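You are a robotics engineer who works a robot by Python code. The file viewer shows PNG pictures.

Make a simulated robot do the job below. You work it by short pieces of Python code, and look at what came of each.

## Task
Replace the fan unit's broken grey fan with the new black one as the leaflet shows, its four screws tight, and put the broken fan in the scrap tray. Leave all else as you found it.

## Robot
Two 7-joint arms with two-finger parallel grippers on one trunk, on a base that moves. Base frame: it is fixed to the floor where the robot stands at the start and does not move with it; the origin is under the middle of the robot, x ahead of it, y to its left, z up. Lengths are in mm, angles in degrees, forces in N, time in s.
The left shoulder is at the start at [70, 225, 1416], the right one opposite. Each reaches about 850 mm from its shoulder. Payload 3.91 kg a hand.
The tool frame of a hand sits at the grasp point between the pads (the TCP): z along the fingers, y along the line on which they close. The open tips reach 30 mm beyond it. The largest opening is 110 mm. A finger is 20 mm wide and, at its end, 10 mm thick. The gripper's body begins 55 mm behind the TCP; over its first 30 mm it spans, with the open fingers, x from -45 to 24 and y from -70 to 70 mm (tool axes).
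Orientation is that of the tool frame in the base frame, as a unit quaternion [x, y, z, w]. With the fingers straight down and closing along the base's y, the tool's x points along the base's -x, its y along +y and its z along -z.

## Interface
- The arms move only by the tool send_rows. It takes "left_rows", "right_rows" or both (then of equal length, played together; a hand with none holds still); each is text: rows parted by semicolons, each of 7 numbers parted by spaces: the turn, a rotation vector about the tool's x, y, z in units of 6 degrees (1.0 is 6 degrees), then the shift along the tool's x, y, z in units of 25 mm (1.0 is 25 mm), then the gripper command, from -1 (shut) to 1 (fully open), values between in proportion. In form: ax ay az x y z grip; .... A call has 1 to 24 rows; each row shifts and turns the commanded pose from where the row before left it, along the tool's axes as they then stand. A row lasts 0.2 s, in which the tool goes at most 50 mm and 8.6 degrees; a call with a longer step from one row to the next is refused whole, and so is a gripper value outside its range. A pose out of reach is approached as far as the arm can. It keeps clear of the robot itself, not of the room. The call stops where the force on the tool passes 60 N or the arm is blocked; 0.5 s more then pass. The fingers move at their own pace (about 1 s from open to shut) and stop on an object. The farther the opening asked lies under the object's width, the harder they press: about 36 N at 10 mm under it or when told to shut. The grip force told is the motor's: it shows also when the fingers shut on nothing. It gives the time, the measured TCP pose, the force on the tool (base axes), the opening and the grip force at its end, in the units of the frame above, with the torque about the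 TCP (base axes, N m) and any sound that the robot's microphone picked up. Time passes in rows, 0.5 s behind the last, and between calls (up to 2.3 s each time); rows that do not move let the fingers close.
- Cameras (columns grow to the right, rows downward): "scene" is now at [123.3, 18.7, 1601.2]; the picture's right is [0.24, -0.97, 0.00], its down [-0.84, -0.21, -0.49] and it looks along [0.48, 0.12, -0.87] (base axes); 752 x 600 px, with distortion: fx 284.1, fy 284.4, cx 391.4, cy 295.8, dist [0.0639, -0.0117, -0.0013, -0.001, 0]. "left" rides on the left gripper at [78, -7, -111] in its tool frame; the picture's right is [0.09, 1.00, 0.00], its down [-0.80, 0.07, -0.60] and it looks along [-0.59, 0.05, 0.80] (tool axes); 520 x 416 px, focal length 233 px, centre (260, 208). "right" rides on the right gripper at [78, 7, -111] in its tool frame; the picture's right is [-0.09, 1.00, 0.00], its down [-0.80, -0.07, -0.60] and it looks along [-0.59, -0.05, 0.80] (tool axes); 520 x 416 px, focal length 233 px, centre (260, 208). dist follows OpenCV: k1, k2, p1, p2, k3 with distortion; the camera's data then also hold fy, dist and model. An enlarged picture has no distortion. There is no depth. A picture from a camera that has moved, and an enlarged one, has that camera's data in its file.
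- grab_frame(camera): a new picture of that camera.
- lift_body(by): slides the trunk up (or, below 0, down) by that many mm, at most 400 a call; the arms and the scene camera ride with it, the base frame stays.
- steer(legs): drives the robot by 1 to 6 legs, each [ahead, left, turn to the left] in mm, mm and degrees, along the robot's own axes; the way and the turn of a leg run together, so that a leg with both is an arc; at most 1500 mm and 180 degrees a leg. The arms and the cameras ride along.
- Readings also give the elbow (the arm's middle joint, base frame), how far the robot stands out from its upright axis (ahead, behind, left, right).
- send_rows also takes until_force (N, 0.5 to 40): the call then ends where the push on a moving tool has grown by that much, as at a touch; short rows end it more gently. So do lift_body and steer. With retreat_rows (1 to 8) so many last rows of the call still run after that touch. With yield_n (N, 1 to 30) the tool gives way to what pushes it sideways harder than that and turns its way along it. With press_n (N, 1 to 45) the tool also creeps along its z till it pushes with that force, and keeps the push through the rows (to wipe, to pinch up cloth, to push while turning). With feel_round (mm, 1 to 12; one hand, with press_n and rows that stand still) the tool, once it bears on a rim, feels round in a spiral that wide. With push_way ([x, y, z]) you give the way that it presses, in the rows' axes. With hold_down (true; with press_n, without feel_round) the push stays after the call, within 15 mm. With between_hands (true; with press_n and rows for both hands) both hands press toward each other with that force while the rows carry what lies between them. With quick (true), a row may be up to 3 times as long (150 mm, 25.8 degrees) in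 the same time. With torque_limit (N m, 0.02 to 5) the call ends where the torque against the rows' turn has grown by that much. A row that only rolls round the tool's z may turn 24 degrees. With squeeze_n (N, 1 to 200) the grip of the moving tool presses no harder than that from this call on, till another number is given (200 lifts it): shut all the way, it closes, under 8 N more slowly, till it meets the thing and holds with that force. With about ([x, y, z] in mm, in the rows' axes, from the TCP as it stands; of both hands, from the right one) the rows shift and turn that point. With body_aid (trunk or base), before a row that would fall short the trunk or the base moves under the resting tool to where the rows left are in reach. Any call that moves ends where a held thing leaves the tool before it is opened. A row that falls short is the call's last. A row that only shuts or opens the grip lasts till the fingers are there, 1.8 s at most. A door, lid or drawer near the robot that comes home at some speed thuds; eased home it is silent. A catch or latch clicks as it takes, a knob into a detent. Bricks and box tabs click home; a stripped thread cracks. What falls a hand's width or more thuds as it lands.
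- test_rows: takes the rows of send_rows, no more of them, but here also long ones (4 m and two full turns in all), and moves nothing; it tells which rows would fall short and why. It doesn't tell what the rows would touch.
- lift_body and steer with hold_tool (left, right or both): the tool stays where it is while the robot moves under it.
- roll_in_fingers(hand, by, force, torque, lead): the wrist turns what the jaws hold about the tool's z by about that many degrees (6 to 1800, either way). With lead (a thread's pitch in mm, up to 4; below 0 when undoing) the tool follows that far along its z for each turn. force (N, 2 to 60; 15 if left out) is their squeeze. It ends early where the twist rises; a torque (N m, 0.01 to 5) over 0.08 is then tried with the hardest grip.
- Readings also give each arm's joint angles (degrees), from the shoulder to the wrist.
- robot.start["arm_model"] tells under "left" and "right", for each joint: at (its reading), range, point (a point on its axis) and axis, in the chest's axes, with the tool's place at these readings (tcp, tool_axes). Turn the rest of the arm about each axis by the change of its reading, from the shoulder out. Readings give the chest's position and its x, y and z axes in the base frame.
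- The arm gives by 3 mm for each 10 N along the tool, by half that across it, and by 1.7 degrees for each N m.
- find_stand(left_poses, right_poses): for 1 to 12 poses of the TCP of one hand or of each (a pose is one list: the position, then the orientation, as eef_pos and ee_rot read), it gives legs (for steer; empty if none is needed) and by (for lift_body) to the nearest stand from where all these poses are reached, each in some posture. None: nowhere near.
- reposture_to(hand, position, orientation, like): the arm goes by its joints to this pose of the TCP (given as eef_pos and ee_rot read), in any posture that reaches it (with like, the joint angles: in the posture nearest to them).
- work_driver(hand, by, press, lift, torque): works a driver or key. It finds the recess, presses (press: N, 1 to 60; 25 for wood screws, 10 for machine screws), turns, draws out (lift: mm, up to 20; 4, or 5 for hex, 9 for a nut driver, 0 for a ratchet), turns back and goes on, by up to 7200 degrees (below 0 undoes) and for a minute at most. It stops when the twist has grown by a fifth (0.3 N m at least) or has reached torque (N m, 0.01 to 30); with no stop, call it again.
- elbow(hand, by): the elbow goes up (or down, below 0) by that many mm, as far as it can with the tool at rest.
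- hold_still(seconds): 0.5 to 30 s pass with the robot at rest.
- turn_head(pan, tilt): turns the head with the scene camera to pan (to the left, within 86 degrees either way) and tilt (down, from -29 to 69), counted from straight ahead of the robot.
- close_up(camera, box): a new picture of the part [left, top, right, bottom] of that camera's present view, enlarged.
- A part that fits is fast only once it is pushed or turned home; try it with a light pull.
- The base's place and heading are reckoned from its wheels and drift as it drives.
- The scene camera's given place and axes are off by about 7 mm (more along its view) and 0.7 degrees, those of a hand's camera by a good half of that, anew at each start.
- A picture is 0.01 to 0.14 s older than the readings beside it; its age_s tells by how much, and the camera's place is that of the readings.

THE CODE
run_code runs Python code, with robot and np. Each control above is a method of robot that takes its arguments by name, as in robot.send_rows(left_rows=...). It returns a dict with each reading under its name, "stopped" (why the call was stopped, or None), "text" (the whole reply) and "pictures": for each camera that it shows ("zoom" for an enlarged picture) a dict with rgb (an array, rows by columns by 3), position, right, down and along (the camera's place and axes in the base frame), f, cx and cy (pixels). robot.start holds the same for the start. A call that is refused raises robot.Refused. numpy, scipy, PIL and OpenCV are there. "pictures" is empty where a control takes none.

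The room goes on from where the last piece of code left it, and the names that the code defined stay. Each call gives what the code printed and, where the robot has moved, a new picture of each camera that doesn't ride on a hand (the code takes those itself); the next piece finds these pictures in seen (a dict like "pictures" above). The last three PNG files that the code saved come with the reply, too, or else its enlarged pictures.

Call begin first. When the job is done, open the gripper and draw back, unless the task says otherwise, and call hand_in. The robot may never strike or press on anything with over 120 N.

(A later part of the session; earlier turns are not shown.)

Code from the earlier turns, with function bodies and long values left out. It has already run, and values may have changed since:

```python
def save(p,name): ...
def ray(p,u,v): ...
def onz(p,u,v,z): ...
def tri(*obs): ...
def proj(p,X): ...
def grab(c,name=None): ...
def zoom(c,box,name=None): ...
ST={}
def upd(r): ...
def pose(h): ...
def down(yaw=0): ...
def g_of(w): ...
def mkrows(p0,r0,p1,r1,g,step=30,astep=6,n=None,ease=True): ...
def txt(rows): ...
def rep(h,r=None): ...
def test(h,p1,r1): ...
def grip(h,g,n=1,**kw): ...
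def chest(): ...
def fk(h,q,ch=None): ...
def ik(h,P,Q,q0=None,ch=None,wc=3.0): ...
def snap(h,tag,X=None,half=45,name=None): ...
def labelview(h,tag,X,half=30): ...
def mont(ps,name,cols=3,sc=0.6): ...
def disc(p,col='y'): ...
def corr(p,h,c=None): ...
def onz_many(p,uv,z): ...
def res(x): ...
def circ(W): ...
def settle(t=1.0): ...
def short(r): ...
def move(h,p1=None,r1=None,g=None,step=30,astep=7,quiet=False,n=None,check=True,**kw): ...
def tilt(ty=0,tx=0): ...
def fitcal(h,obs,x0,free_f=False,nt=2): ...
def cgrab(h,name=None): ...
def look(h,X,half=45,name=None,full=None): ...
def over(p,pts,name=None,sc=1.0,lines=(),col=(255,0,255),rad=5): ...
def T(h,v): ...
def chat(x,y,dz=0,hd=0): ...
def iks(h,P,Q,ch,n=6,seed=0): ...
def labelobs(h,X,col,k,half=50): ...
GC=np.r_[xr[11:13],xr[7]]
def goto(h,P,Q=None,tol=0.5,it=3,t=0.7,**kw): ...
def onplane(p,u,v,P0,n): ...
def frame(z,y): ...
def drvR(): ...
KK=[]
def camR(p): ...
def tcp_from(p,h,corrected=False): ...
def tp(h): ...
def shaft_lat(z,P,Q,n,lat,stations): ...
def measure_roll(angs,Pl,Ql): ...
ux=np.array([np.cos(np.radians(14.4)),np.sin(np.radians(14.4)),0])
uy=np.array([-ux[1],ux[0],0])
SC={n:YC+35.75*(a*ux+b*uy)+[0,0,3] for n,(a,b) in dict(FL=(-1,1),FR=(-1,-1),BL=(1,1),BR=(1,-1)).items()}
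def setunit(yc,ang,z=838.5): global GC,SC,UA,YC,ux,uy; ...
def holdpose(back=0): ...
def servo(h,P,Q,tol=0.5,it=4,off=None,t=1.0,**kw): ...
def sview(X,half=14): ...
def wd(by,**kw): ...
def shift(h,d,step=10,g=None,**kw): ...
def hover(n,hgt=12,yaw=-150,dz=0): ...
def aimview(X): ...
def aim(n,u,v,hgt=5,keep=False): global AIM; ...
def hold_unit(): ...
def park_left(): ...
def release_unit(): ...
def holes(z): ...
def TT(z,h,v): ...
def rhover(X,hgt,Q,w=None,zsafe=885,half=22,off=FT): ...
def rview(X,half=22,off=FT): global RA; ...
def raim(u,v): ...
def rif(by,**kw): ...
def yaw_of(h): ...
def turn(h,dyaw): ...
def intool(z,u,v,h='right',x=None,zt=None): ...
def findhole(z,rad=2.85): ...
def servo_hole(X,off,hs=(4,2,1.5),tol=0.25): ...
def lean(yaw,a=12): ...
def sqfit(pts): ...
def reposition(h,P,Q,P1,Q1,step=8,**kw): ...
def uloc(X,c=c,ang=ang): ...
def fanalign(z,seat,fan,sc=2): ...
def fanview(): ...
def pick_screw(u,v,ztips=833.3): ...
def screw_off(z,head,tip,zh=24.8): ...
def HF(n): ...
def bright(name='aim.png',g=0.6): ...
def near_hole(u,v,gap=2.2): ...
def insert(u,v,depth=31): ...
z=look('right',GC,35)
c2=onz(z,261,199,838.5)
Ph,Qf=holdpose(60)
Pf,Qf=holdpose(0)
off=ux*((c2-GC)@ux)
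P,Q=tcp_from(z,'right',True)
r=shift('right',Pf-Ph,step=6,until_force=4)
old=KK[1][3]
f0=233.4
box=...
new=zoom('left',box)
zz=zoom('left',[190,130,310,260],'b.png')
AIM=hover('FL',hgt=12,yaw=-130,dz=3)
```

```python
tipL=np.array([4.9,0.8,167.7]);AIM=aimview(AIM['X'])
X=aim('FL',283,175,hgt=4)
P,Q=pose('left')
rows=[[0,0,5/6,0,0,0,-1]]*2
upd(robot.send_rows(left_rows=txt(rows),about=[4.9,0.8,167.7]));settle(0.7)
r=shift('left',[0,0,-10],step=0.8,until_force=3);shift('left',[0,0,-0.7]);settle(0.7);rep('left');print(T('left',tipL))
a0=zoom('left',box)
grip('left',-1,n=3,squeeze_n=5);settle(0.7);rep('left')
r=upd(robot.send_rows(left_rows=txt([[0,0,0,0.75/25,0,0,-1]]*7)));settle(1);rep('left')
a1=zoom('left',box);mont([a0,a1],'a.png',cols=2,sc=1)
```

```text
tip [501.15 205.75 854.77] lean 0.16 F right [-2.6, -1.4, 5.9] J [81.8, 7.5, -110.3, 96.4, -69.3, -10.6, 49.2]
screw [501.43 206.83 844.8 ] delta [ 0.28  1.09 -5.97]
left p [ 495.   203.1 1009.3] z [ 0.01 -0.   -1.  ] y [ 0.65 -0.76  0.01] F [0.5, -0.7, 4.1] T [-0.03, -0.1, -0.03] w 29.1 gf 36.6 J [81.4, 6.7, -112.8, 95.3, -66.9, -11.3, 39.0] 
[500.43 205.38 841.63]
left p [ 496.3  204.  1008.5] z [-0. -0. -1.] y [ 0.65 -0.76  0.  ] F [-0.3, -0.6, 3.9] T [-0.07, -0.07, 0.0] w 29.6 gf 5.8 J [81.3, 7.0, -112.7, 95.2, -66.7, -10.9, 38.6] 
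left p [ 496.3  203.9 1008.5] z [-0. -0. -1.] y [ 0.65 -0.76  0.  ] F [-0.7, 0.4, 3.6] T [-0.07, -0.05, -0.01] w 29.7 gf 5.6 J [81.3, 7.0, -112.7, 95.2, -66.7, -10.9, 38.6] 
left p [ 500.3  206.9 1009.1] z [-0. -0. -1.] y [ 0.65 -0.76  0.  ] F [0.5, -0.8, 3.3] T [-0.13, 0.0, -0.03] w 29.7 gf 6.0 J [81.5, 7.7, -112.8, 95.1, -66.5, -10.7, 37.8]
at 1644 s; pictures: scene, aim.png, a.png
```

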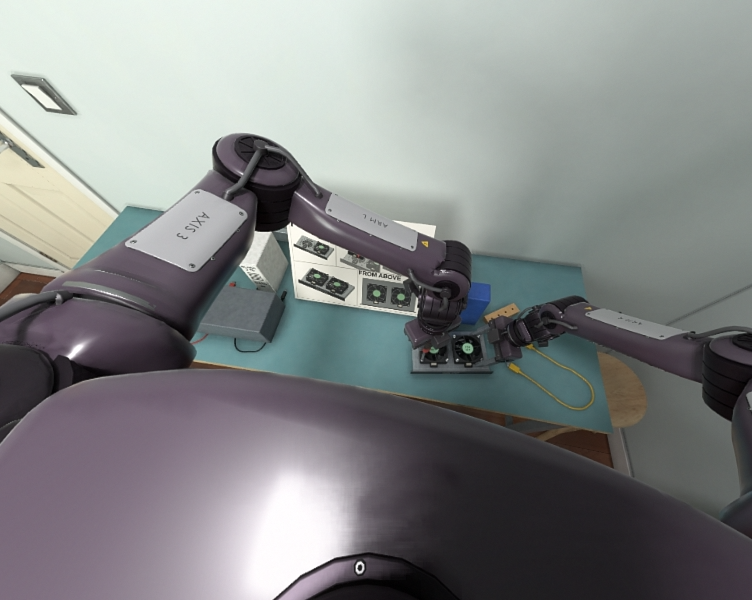

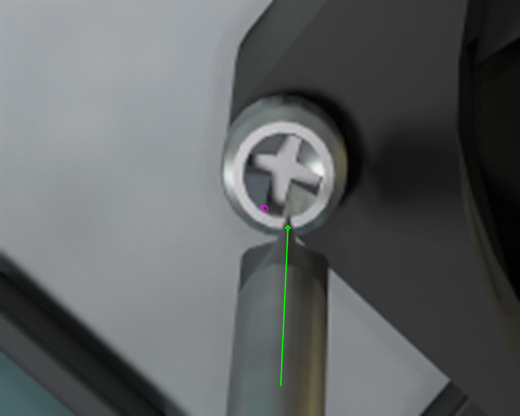

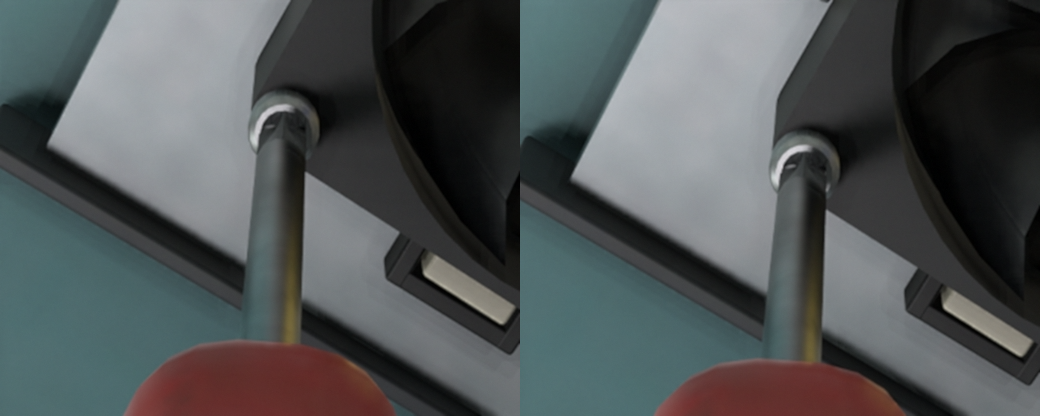

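```python
grip('left',-1,n=4,squeeze_n=200);settle(1);rep('left')
shift('left',[0,0,15],step=3);settle(0.7)
a2=zoom('left',box,'a.png')
tipL=np.array([-0.2,0.7,167.7])
setunit((SC['FL']-35.75*(-ux+uy))[:2],UA)
AIM=hover('BR',hgt=15,yaw=-120,dz=4.5)
```

```text
left p [ 500.3  207.2 1009. ] z [-0.  0. -1.] y [ 0.65 -0.76 -0.  ] F [-0.2, -0.9, 4.1] T [-0.06, -0.07, 0.02] w 29.5 gf 33.6 J [81.5, 7.2, -112.7, 94.7, -66.9, -10.5, 38.0] 
left p [ 500.3  207.2 1009. ] z [-0.  0. -1.] y [ 0.65 -0.76 -0.  ] F [0.2, -0.8, 4.4] T [-0.11, -0.02, 0.0] w 29.5 gf 33.7 J [81.5, 7.2, -112.7, 94.7, -66.9, -10.5, 38.0] 
tip [591.35 153.94 860.31] lean 0.21 F right [-3.2, 1.1, 2.5] J [81.8, -3.4, -108.0, 69.7, -70.4, -2.0, 44.5]
at 1654 s; pictures: scene, a.png, aim.png
```

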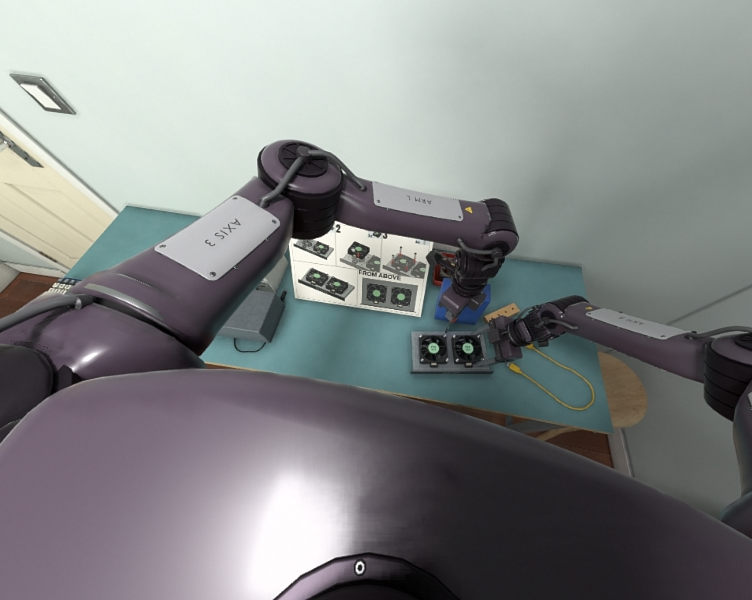

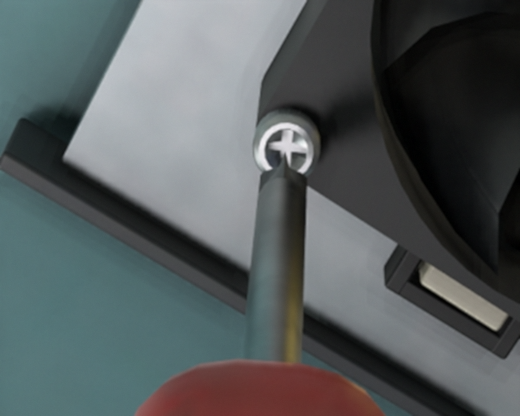

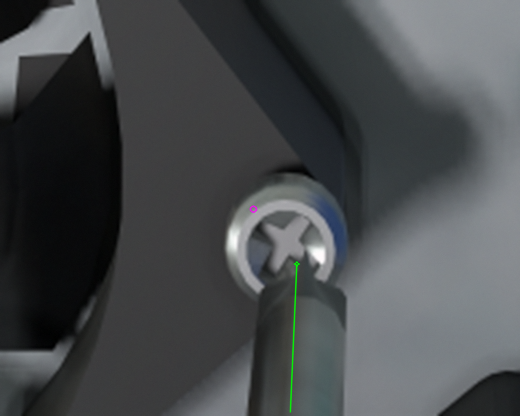

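```python
tipL=np.array([-0.6,1.1,167.7]);AIM=aimview(AIM['X'])
X=aim('BR',286,249,hgt=6);AIM=aimview(X)
r=wd(720)
```

```text
tip [591.5  153.39 860.31] lean 0.21 F right [-3.2, 1.1, 2.5] J [81.8, -3.4, -108.0, 69.7, -70.4, -2.0, 44.5]
screw [589.37 151.85 846.3 ] delta [-2.13 -1.54 -8.01]
tip [589.42 153.39 853.31] lean 0.2 F right [-3.4, 0.4, 0.9] J [80.9, -4.0, -108.5, 68.8, -69.8, -2.4, 44.3]
t 1711.7 tip [584.11 154.69 846.6 ] lean 0.3 F [-0.1, -0.4, -1.8] w 29.5 J [96.6, -12.3, -132.6, 75.2, -47.9, 16.3, -71.7] | ['turned: 658.0'] None []
at 1712 s; pictures: scene, aim.png
```

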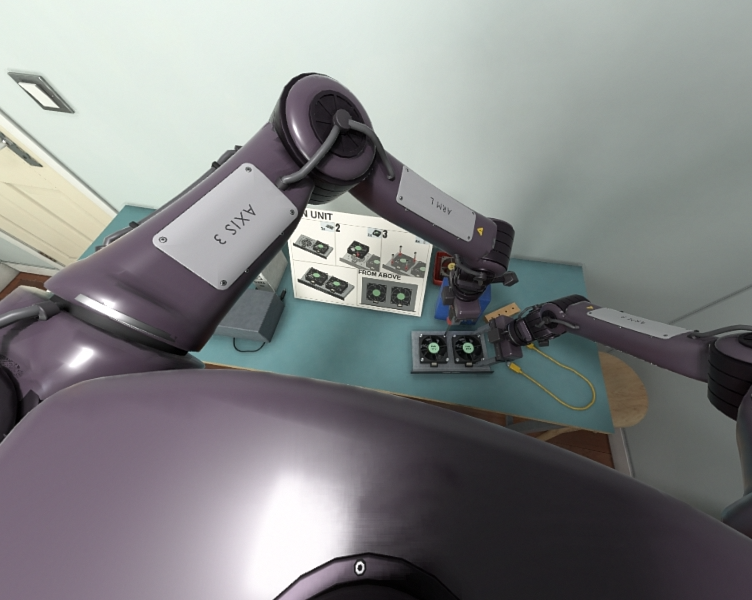

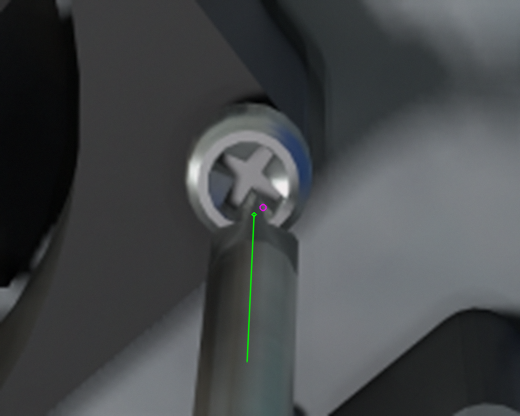

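```python
zb=look('right',SC['BR'],25,'a.png')
def hover(n,hgt=12,yaw=-120,dz=0):
    X=SC[n]+[0,0,dz];Qd=down(yaw)
    P,Q=pose('left');tip=P+Q.apply(tipL)
    if tip[2]<866: shift('left',[0,0,868-tip[2]],step=6);settle(0.5)
    y=yaw_of('left');y=y-360 if y>20 else y
    if abs(y-yaw)>60: turn('left',yaw-y);settle(0.5)
    move('left',np.r_[X[:2],868]-Qd.apply(tipL),Qd,quiet=True,step=20,astep=8);settle(1)
    move('left',X+[0,0,hgt]-Qd.apply(tipL),Qd,quiet=True,step=6,until_force=3);settle(1)
    return aimview(X)
SC['BR'][:2]=[587,153.5]
AIM=hover('BL',hgt=14,dz=4.3)
```

```text
tip [572.95 223.71 858.21] lean 0.5 F right [-1.5, -0.4, 0.8] J [80.2, 11.5, -105.1, 86.1, -72.0, -9.1, 45.1]
at 1722 s; pictures: scene, a.png, aim.png
```

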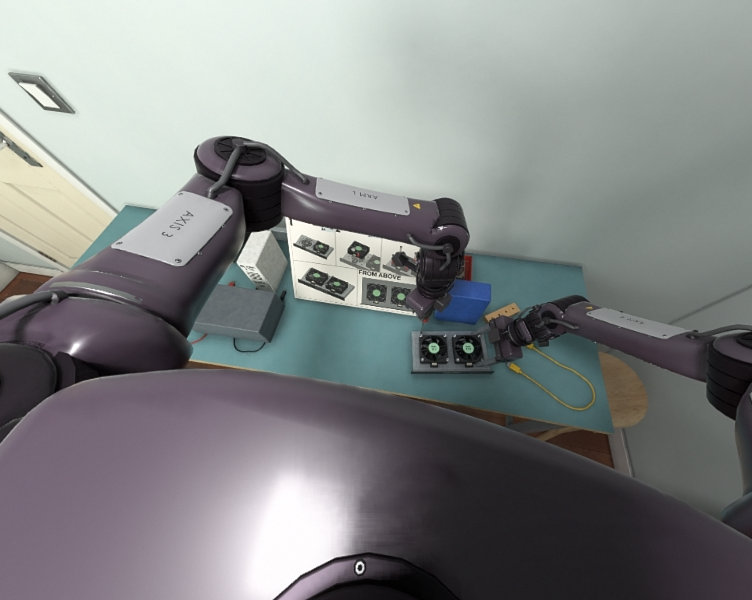

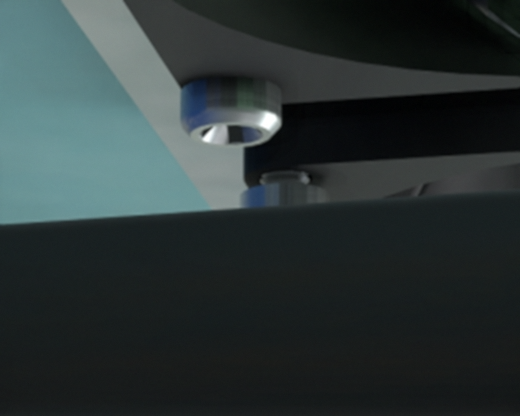

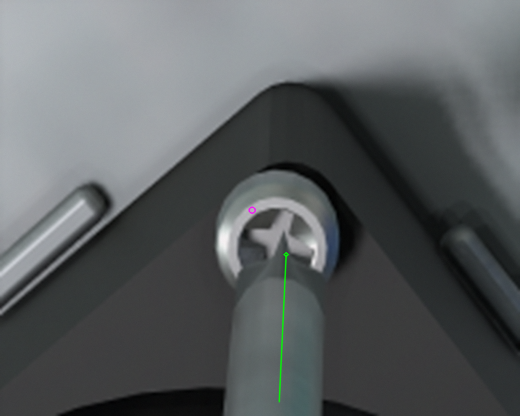

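```python
tipL=np.array([0.1,0.8,167.7]);AIM=aimview(AIM['X'])
X=aim('BL',278,245,hgt=6);AIM=aimview(X)
r=wd(2400)
```

```text
tip [573.04 224.46 858.21] lean 0.5 F right [-1.5, -0.4, 0.8] J [80.2, 11.5, -105.1, 86.1, -72.0, -9.1, 45.1]
screw [571.3  221.61 846.1 ] delta [-1.74 -2.85 -6.11]
tip [571.48 221.86 851.92] lean 0.55 F right [-0.9, 0.4, -0.8] J [79.5, 10.9, -105.4, 85.5, -71.5, -9.6, 45.1]
t 1786.7 tip [567.55 225.08 846.9 ] lean 0.4 F [-0.7, -0.4, -1.7] w 29.5 J [107.7, -9.3, -145.8, 92.3, -30.6, 14.9, -120.6] | ['turned: 1008.0'] None []
at 1787 s; pictures: scene, aim.png
```

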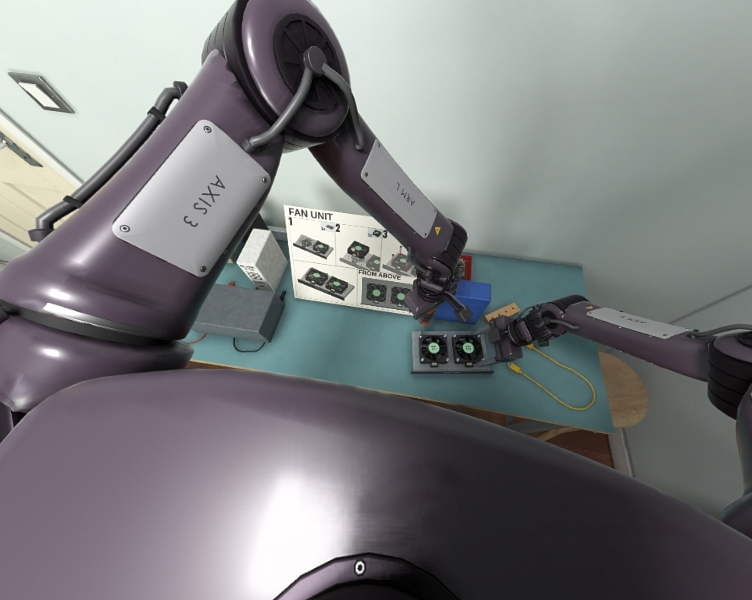

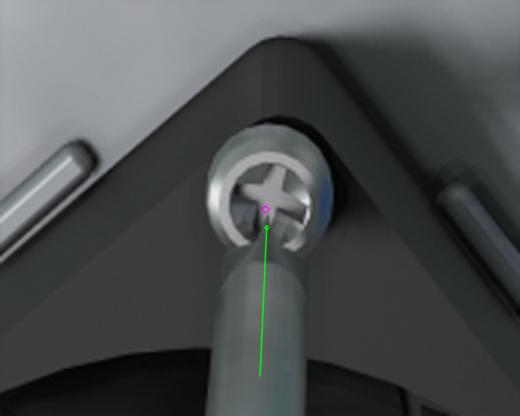

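```python
r=wd(1800);print(ST['left_ft_torque'],ST['right_wrist_force'],ST['right_ft_torque'])
```

```text
t 1822.4 tip [570.49 223.07 839.93] lean 0.8 F [0.5, 0.4, 0.4] w 29.5 J [85.5, 7.6, -115.8, 86.0, -63.2, -3.7, 39.8] | ['turned: 638.0', 'stopped: the twist has grown'] the twist has grown []
[0.03, 0.03, 0.01] [-1.8, -0.3, -0.2] [-0.04, -0.1, -0.08]
at 1822 s; pictures: scene
```

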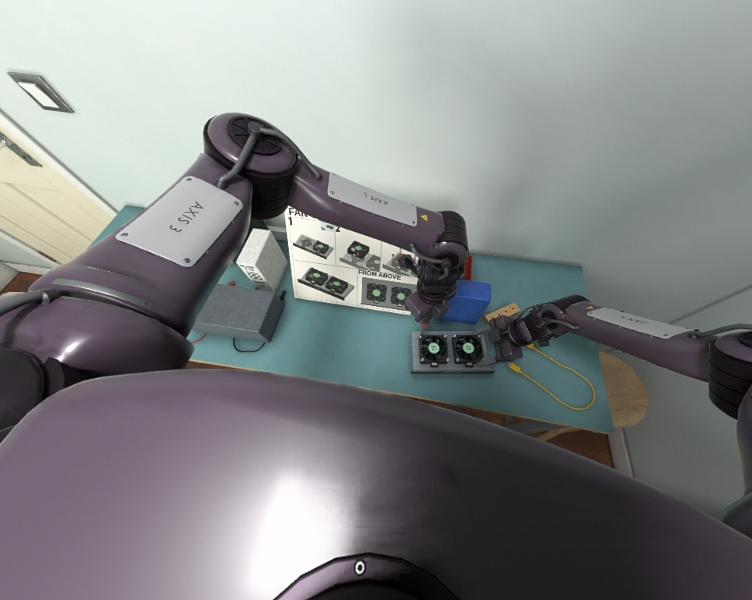

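```python
def twist(deg,lim,press=14,per=2):
    n=int(np.ceil(abs(deg)/per));y0=yaw_of('left')
    rows=[[0,0,deg/n/6,0,0,0,-1]]*n
    r=upd(robot.send_rows(left_rows=txt(rows),about=list(tipL),press_n=press,torque_limit=lim))
    dy=(y0-yaw_of('left')+180)%360-180
    print('turned %.1f'%dy,'T',ST['left_ft_torque'],'F',ST['left_wrist_force'],'tipz %.1f'%T('left',tipL)[2],(r['stopped'] or '')[:110],[l for l in r['text'].split('\n') if 'sound' in l or 'heard' in l])
    return r
z0=look('left',T('left',tipL),16)
r=upd(robot.send_rows(left_rows=txt([[0]*6+[-1]]*5),press_n=14));rep('left',r)
for i in range(6):
    r=twist(5,0.5)
    if r['stopped'] or abs(ST['left_ft_torque'][2])>0.45: break
z1=look('left',T('left',tipL),16);mont([z0,z1],'a.png',cols=2,sc=1)
```

```text
left p [ 567.7  222.6 1007.6] z [ 0.01  0.   -1.  ] y [ 0.77 -0.64  0.01] F [-1.4, 1.1, 13.3] T [0.2, 0.16, 0.01] w 29.5 gf 33.9 J [85.3, 7.2, -115.7, 85.2, -63.4, -3.4, 39.4] 
turned 4.7 T [0.1, 0.14, 0.2] F [-0.3, 1.0, 12.8] tipz 839.9  []
turned 5.2 T [0.16, 0.16, 0.25] F [-2.3, 1.3, 13.2] tipz 839.2  []
turned 4.9 T [0.18, 0.23, 0.27] F [-0.8, 1.2, 12.9] tipz 838.9  []
turned 5.1 T [0.15, 0.13, 0.28] F [-0.8, 0.5, 13.9] tipz 839.6  []
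turned 5.0 T [0.06, 0.18, 0.29] F [-0.9, 0.8, 11.8] tipz 840.0  []
turned 4.8 T [0.06, 0.15, 0.31] F [0.0, -0.7, 10.6] tipz 839.5  []
at 1830 s; pictures: scene, a.png
```

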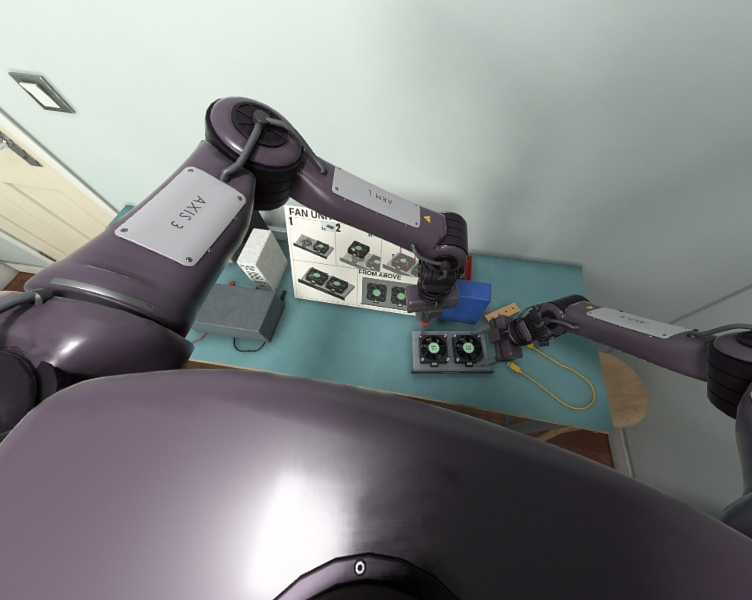

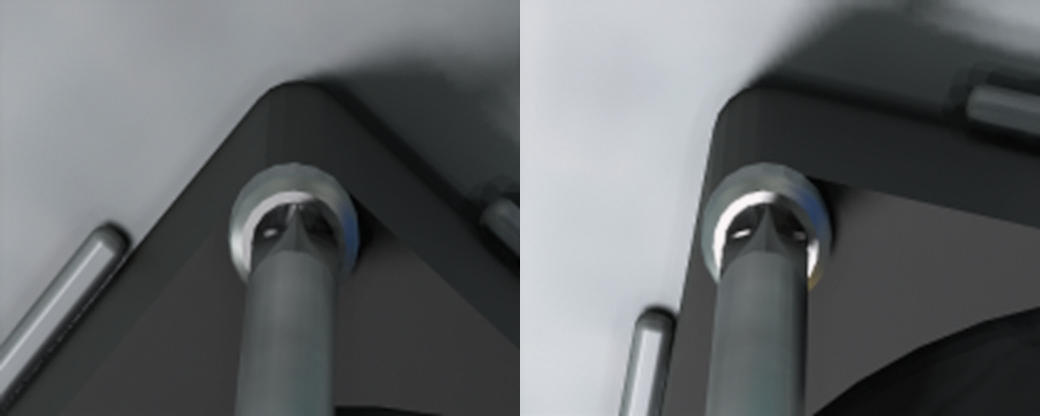

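```python
def meanT(t=1.0):
    r=upd(robot.send_rows(left_rows=txt([[0]*6+[-1]]*4),press_n=14));return ST['left_ft_torque'][2]
for i in range(8):
    r=twist(6,0.3,press=16)
    if r['stopped'] or abs(ST['left_ft_torque'][2])>0.42: break
print(yaw_of('left'),ST['left_joint angles'])
z1=look('left',T('left',tipL),16,'a.png')
```

```text
turned 6.0 T [0.12, 0.11, 0.29] F [-1.7, 1.0, 15.3] tipz 839.5  []
turned 6.0 T [0.1, 0.18, 0.36] F [-1.1, 2.1, 15.5] tipz 839.5  []
turned 5.7 T [0.15, 0.33, 0.34] F [-1.9, 0.9, 22.1] tipz 839.3  []
turned 6.1 T [0.06, 0.15, 0.42] F [-1.0, 0.4, 14.2] tipz 839.4  []
turned 6.2 T [0.04, 0.21, 0.41] F [-1.1, -0.2, 11.0] tipz 839.4  []
turned 6.0 T [0.04, 0.08, 0.37] F [-1.2, 1.1, 14.2] tipz 839.3  []
turned 5.9 T [0.04, 0.11, 0.34] F [-0.7, -0.2, 11.9] tipz 839.3  []
turned 5.4 T [0.05, 0.13, 0.62] F [-0.7, 0.0, 18.6] tipz 839.1  []
153.64936659541243 [94.6, 2.2, -128.6, 87.9, -51.3, 4.8, -29.8]
at 1838 s; pictures: scene, a.png
```

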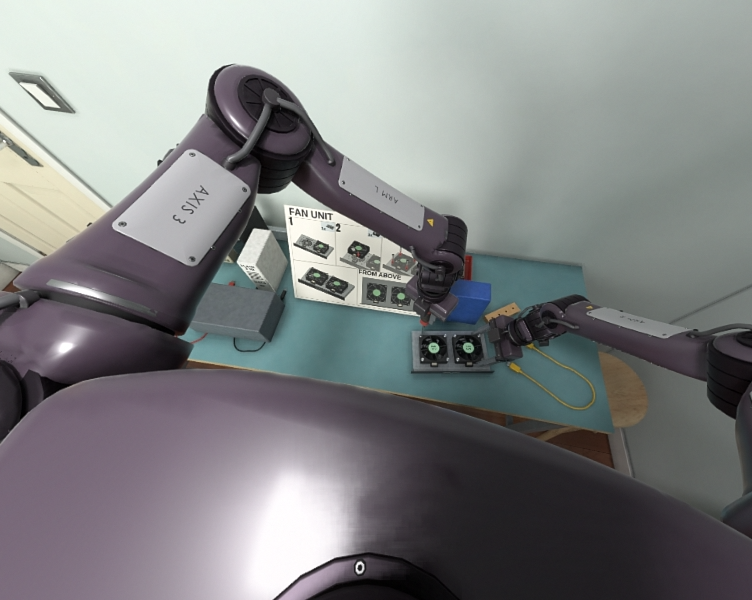

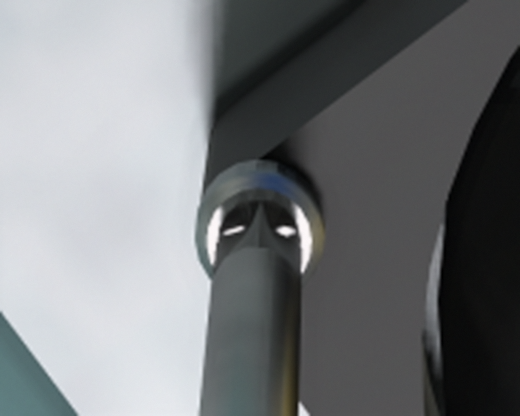

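```python
upd(robot.send_rows(left_rows=txt([[0,0,-1.5/6,0,0,0,-1]]),about=list(tipL)))
SC['BL'][:2]=[570.3,223]
SC['FR'][:2]=(SC['BL']-71.5*(ux+uy))[:2]
AIM=hover('FR',hgt=14,dz=2.7,yaw=-100)
```

```text
tip [521.13 135.61 858.49] lean 0.2 F right [1.2, -2.0, 0.0] J [79.6, -4.6, -106.8, 80.4, -72.7, -8.0, 75.9]
at 1848 s; pictures: scene, aim.png
```

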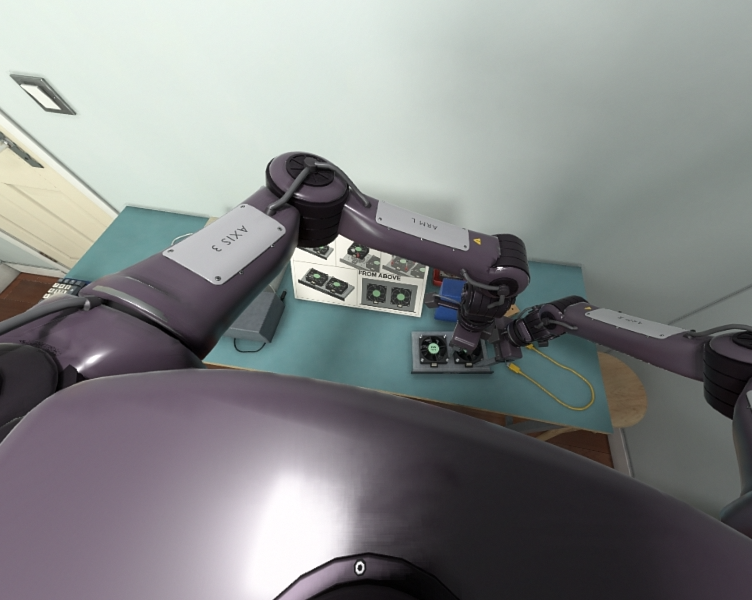

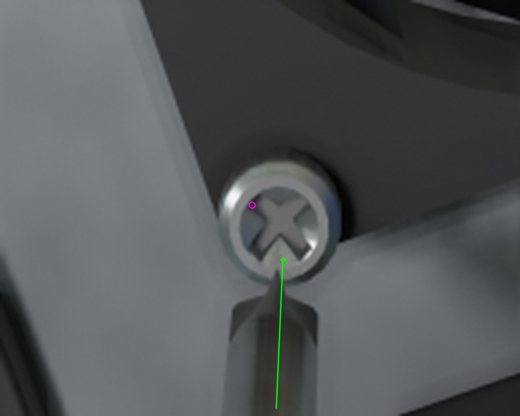

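```python
def set_tip(u,v):
    global tipL,AIM
    tipL=intool(AIM,u-0.5,v+15,h='left',zt=167.7);P,Q=tcp_from(AIM,'left',True);AIM['tip']=P+Q.apply(tipL);print('tipL',tipL)
set_tip(277,268)
X=aim('FR',279,225,hgt=6);AIM=aimview(X)
r=wd(1800)
if not r['stopped'] and abs(r['turned'])>300: r=wd(1200)
```

```text
tipL [ -1.51   0.5  167.7 ]
screw [520.66 134.4  844.5 ] delta [ 0.1   0.32 -7.98]
tip [520.48 135.78 850.57] lean 0.29 F right [-2.0, -2.1, 0.6] J [78.8, -4.7, -107.4, 79.6, -72.0, -8.4, 75.2]
t 1914.2 tip [516.4 136.2 842.9] lean 0.6 F [0.0, -0.2, -0.7] w 29.5 J [98.3, -15.7, -133.0, 85.5, -44.7, 10.5, -34.1] | ['turned: 809.0'] None []
t 1924.0 tip [518.8  134.97 838.99] lean 0.7 F [-0.5, 0.0, -0.1] w 29.5 J [83.6, -8.4, -116.1, 78.9, -64.8, -1.9, 58.2] | ['turned: 63.0', 'stopped: the twist has grown'] the twist has grown []
at 1924 s; pictures: scene, aim.png
```

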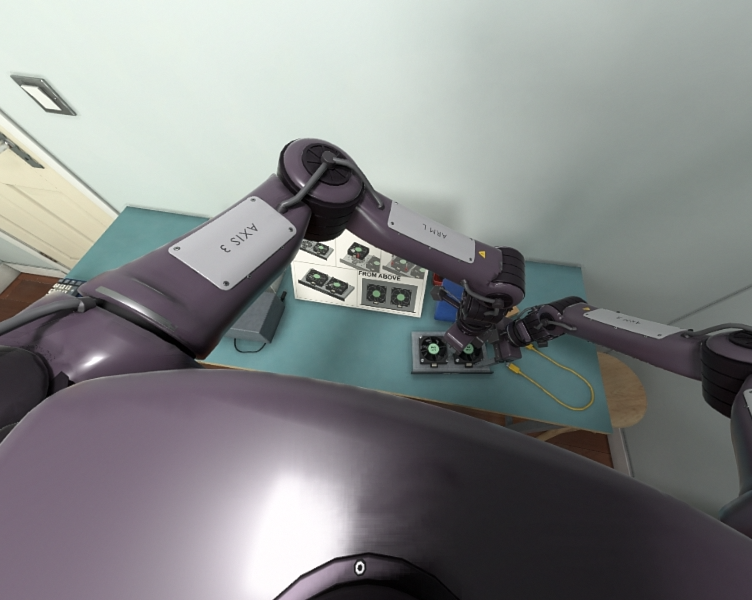

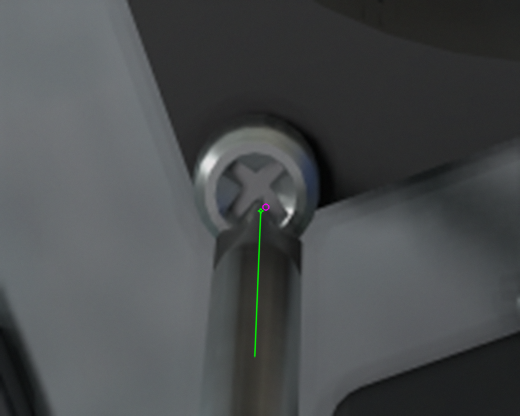

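```python
r=upd(robot.send_rows(left_rows=txt([[0]*6+[-1]]*5),press_n=16));rep('left',r);y00=yaw_of('left')
r=twist(48,0.45,press=16)
if not r['stopped']:
    upd(robot.send_rows(left_rows=txt([[0,0,-2/6,0,0,0,-1]]),about=list(tipL),press_n=16));print(ST['left_ft_torque'])
    r=twist(48,0.45-max(0,ST['left_ft_torque'][2]),press=16)
print((y00-yaw_of('left'))%360)
```

```text
left p [ 518.8  134.1 1006.7] z [-0.    0.01 -1.  ] y [ 0.86 -0.51 -0.01] F [-0.1, 0.7, 14.9] T [0.16, 0.08, -0.02] w 29.5 gf 33.5 J [83.4, -8.7, -116.1, 78.3, -64.9, -1.7, 57.8] 
turned 47.0 T [0.11, 0.11, 0.36] F [-0.4, 0.3, 15.7] tipz 839.7  []
[0.06, 0.05, -0.03]
turned 1.6 T [0.01, 0.08, 0.08] F [-0.9, 0.3, -1.5] tipz 838.6 stopped in row 3 (left hand): the torque grew by the amount asked; the commanded pose is now the measured one []
47.5968002266508
at 1933 s; pictures: scene
```

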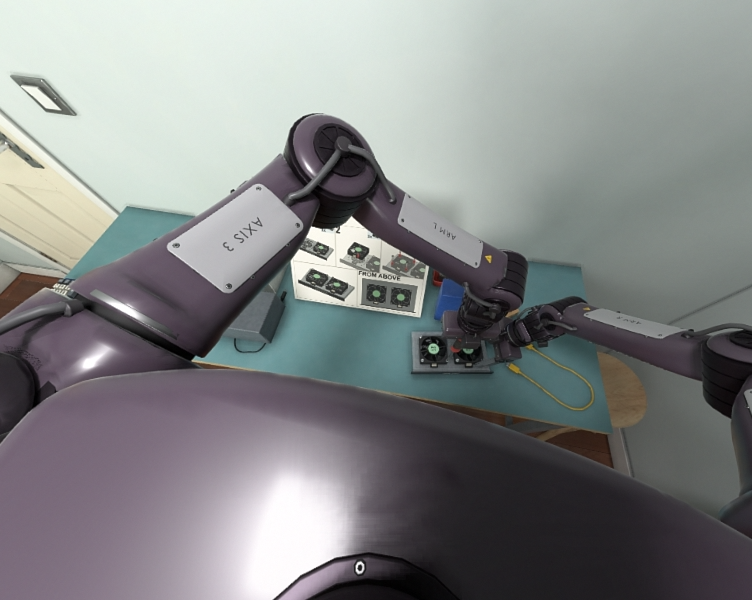

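```python
def finish(lim=0.55,maxdeg=96):
    upd(robot.send_rows(left_rows=txt([[0]*6+[-1]]*5),press_n=18));y0=yaw_of('left')
    for i in range(2):
        upd(robot.send_rows(left_rows=txt([[0,0,-1.5/6,0,0,0,-1]]+[[0]*6+[-1]]*2),about=list(tipL),press_n=18));t0=ST['left_ft_torque'][2]
        r=twist(min(48,maxdeg-48*i),lim-t0,press=18)
        if r['stopped'] or maxdeg<=48: break
    print('total',(y0-yaw_of('left')+180)%360-180,'t0',t0)
finish(0.55,40)
SC['FR'][:2]=[519,135];SC['FL'][:2]=(SC['FR']+71.5*uy)[:2]
AIM=hover('FL',hgt=14,dz=2.7,yaw=-100)
```

```text
turned 2.2 T [-0.01, 0.06, 0.07] F [-0.4, 0.4, -1.0] tipz 839.2 stopped in row 4 (left hand): the torque grew by the amount asked; the commanded pose is now the measured one []
total 1.1469726270320564 t0 -0.06
tip [503.23 203.98 860.24] lean 0.35 F right [-0.1, -0.2, -0.5] J [83.3, 8.1, -110.3, 97.4, -69.5, -9.9, 79.4]
at 1945 s; pictures: scene, aim.png
```

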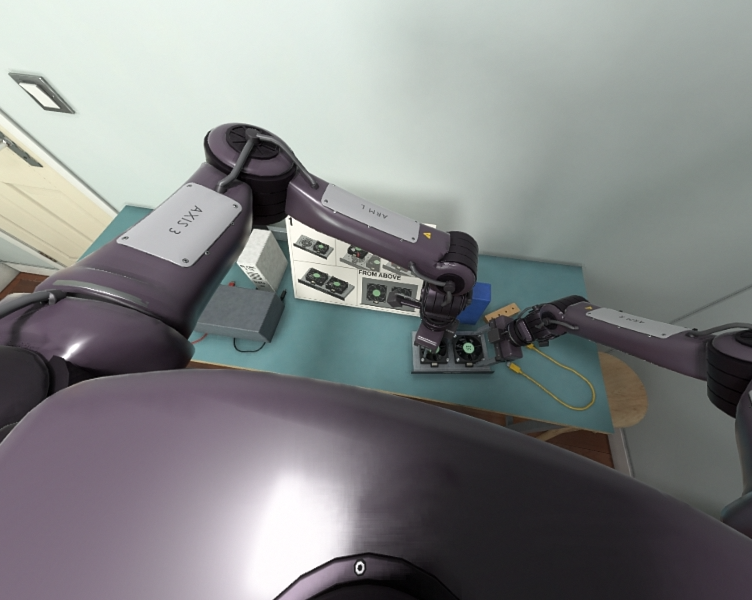

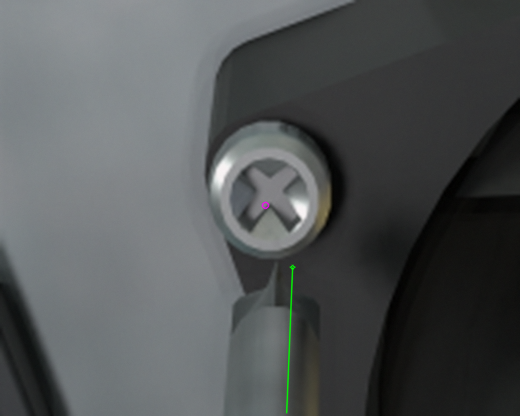

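```python
set_tip(275,261)
X=aim('FL',274,198,hgt=6);AIM=aimview(X)
r=wd(1800)
if not r['stopped'] and abs(r['turned'])>300: r=wd(1200)
```

```text
tipL [ -2.23  -0.73 167.7 ]
screw [501.88 204.69 844.5 ] delta [-0.02  1.21 -9.73]
tip [501.46 204.09 851.06] lean 0.33 F right [-1.2, -1.0, 1.2] J [82.4, 8.1, -111.0, 96.9, -68.7, -10.6, 78.8]
t 2008.3 tip [501.07 203.39 839.19] lean 1.0 F [0.3, 0.0, -1.0] w 29.4 J [102.1, -5.4, -135.2, 100.0, -41.7, 4.2, -66.3] | ['turned: 908.0', 'stopped: the twist has grown'] the twist has grown []
at 2008 s; pictures: scene, aim.png
```

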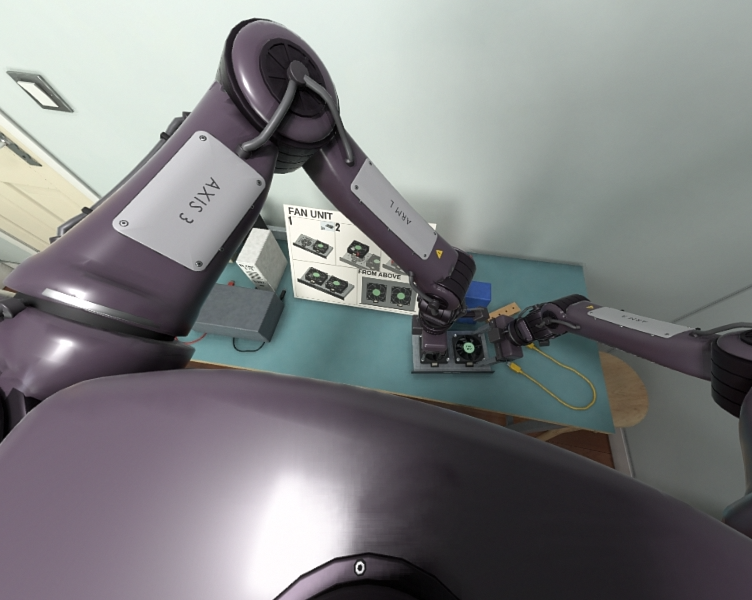

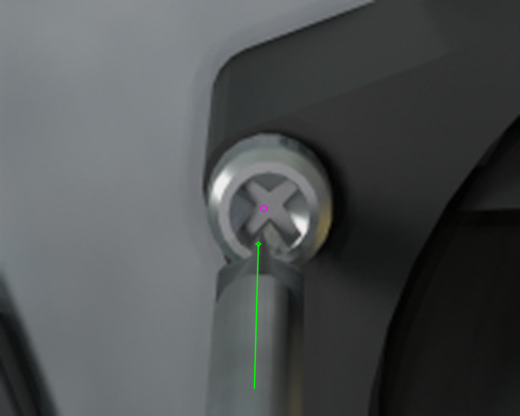

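```python
def reseat(back=90):
    shift('left',[0,0,6],step=2)
    n=int(back/7.5);upd(robot.send_rows(left_rows=txt([[0,0,-7.5/6,0,0,0,-1]]*n),about=list(tipL)));settle(1)
    r=shift('left',[0,0,-10],step=1,until_force=5);settle(0.5);print('tip',T('left',tipL),ST['left_joint angles'])
    return look('left',T('left',tipL),16)
z0=reseat(90);save(z0,'a.png')
```

```text
STOP stopped in row 9 (left hand): the force on the tool changed by as much as was asked; the c
tip [501.12 203.53 839.31] [86.9, 6.0, -117.8, 96.8, -61.4, -6.6, 11.1]
at 2016 s; pictures: scene, a.png
```

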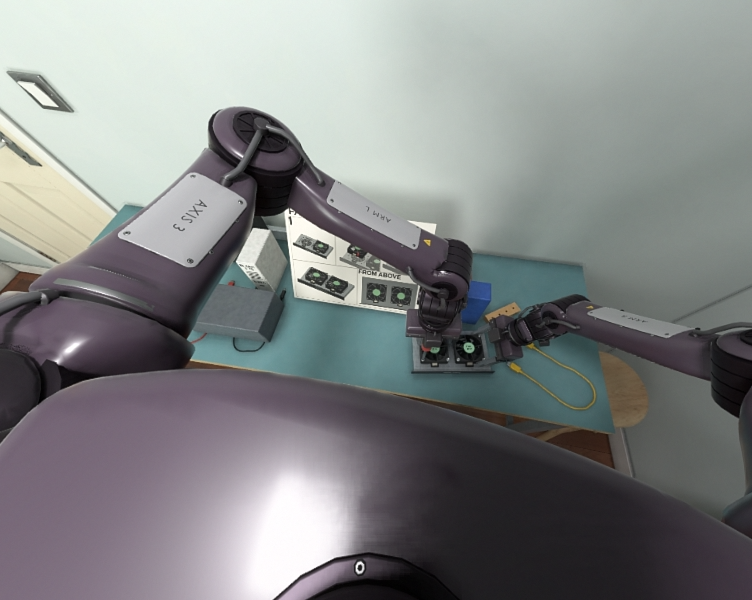

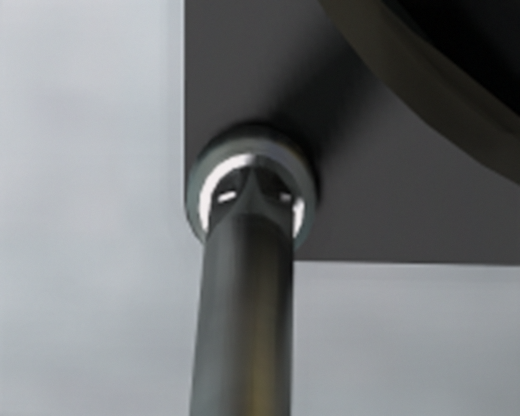

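```python
upd(robot.send_rows(left_rows=txt([[0]*6+[-1]]*5),press_n=18));print(ST['left_ft_torque'])
r=twist(96,0.55,press=18,per=4)
print(ST['left_joint angles'])
if r['stopped']:
    upd(robot.send_rows(left_rows=txt([[0]*6+[-1]]*5),press_n=18));print(ST['left_ft_torque'])
    r=twist(12,0.55-max(0,ST['left_ft_torque'][2]),press=18,per=1)
look('left',T('left',tipL),16,'a.png');
```

```text
[0.44, 0.21, 0.04]
turned 86.1 T [0.06, 0.0, -0.02] F [-0.2, -0.1, 0.8] tipz 840.0 stopped in row 24 (left hand): the torque grew by the amount asked; the commanded pose is now the measured one []
[97.6, -1.7, -130.2, 98.1, -47.8, 2.7, -67.1]
[0.28, 0.11, 0.02]
turned 3.8 T [0.01, -0.07, 0.06] F [0.1, 0.2, -3.1] tipz 840.4 stopped in row 7 (left hand): the torque grew by the amount asked; the commanded pose is now the measured one []
at 2026 s; pictures: scene, a.png
```

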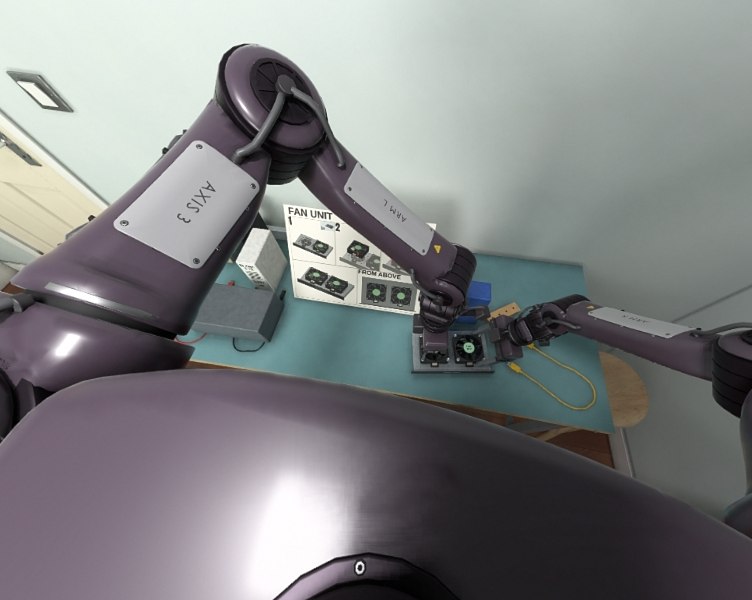

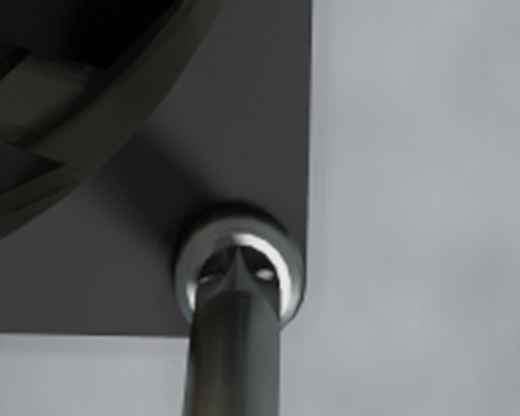

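```python
SC['FL'][:2]=[501.3,204];SC['BR'][:2]=(SC['FL']+71.5*(ux-uy))[:2]
AIM=hover('BR',hgt=14,dz=2.7,yaw=-100)
```

```text
tip [588.79 153.05 858.32] lean 0.31 F right [0.6, -1.0, 0.1] J [81.0, -3.9, -108.4, 68.2, -70.1, -1.9, 63.5]
at 2037 s; pictures: scene, aim.png
```

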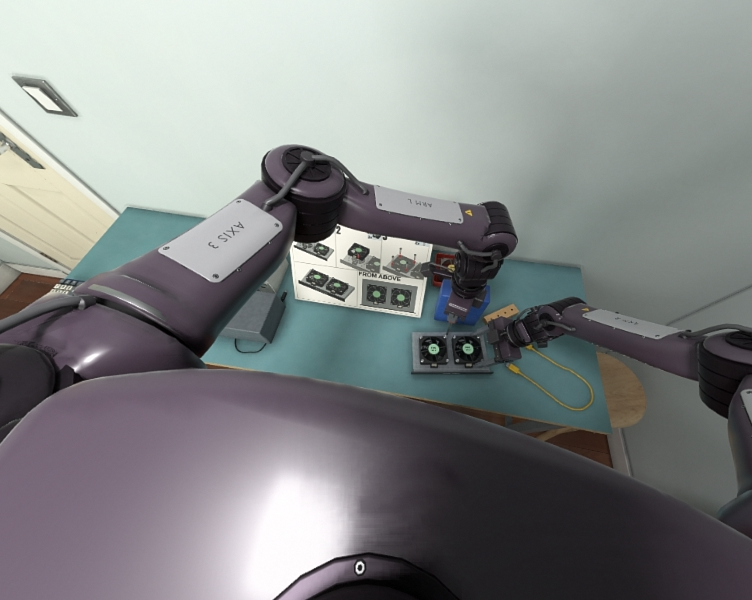

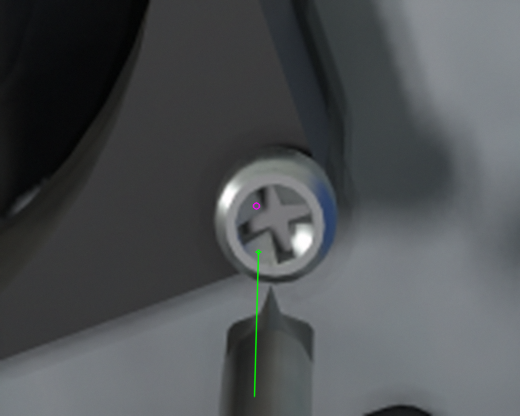

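```python
set_tip(271,286)
def straighten(roll):
    global tipL
    n=max(1,int(np.ceil(abs(roll)/6)))
    upd(robot.send_rows(left_rows=txt([[0,0,roll/n/6,0,0,0,-1]]*n),about=list(tipL)));settle(0.7)
    r=shift('left',[0,0,-11],step=0.8,until_force=3);shift('left',[0,0,-0.7]);settle(0.7);print('tip',T('left',tipL))
    a0=zoom('left',box)
    grip('left',-1,n=3,squeeze_n=5);settle(0.7)
    n=max(1,int(abs(tipL[0])/0.75))
    upd(robot.send_rows(left_rows=txt([[0,0,0,tipL[0]/n/25,0,0,-1]]*n)));settle(1)
    grip('left',-1,n=4,squeeze_n=200);settle(1)
    a1=zoom('left',box);mont([a0,a1],'a.png',cols=2,sc=1)
    tipL=np.array([0,tipL[1],167.7])
X=aim('BR',275,224,hgt=4)
straighten(-18)
shift('left',[0,0,14],step=3);settle(1);AIM=aimview(X)
```

```text
tipL [ -5.48   0.36 167.7 ]
screw [589.56 151.15 844.5 ] delta [ 0.28  1.5  -9.82]
STOP stopped in row 11 (left hand): the force on the tool changed by as much as was asked; the 
tip [588.57 153.05 843.18]
left p [ 587.2  159.2 1008.9] z [ 0.   -0.01 -1.  ] y [ 0.99  0.14 -0.  ] F [-1.2, -0.1, -0.7] T [0.01, 0.15, -0.03] w 29.4 gf 5.3 J [77.3, -3.3, -106.6, 66.7, -70.2, -5.7, 79.2] 
left p [ 587.   150.9 1011.1] z [ 0.  0. -1.] y [0.99 0.13 0.  ] F [-0.2, 0.5, -1.2] T [0.08, -0.03, 0.0] w 29.2 gf 34.1 J [77.2, -4.9, -106.7, 64.8, -70.6, -5.3, 79.0] 
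tip [590.37 153.72 857.06] lean 0.21 F right [-0.8, 0.4, 0.9] J [78.5, -3.9, -105.4, 67.0, -72.1, -5.2, 80.0]
at 2054 s; pictures: scene, a.png, aim.png
```

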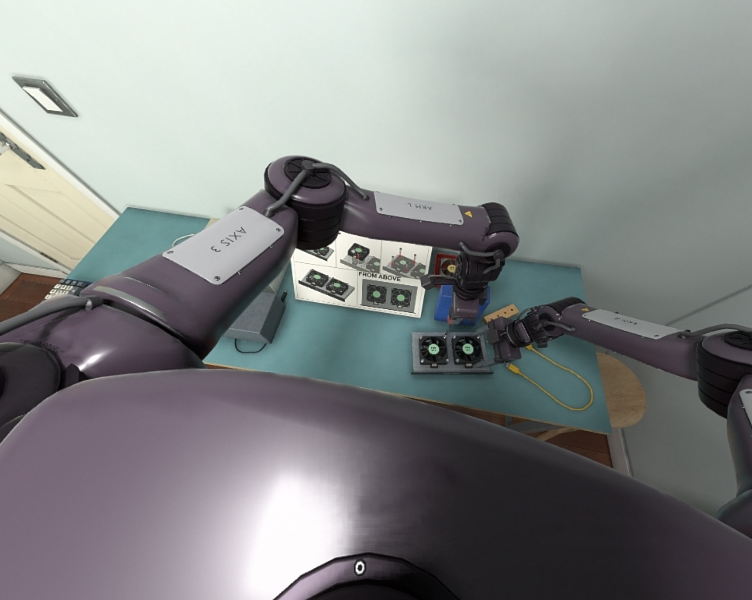

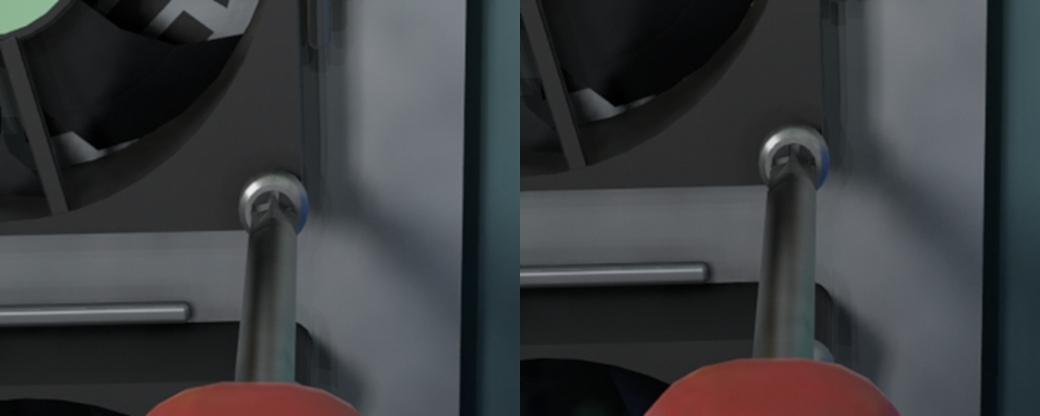

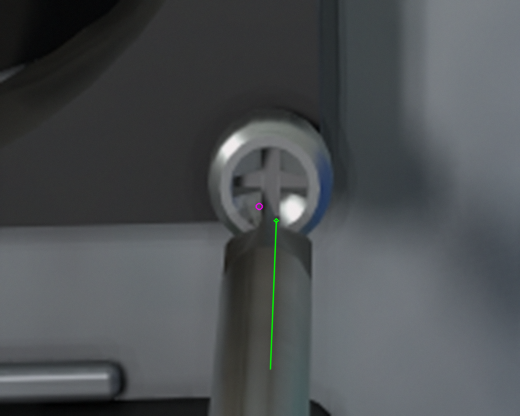

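```python
set_tip(270,199)
X=aim('BR',270,187,hgt=6);AIM=aimview(X)
r=wd(1800)
if not r['stopped'] and abs(r['turned'])>300: r=wd(1200)
```

```text
tipL [  0.4   -0.13 167.7 ]
screw [590.05 152.65 844.5 ] delta [ 0.23 -1.39 -6.56]
tip [589.61 151.25 849.13] lean 0.08 F right [-0.5, -0.1, -0.1] J [77.7, -4.7, -105.9, 65.3, -71.3, -5.3, 79.2]
t 2114.1 tip [585.3  152.24 845.21] lean 0.4 F [0.0, -0.1, -0.7] w 29.2 J [102.6, -20.5, -146.2, 75.9, -31.6, 24.0, -127.3] | ['turned: 513.0'] None []
t 2128.5 tip [585.47 152.31 843.31] lean 0.6 F [-1.0, -0.6, -0.4] w 29.2 J [101.7, -20.7, -146.1, 75.1, -32.2, 23.8, -124.0] | ['turned: 271.0', 'stopped: it turns no further'] it turns no further []
at 2129 s; pictures: scene, aim.png
```

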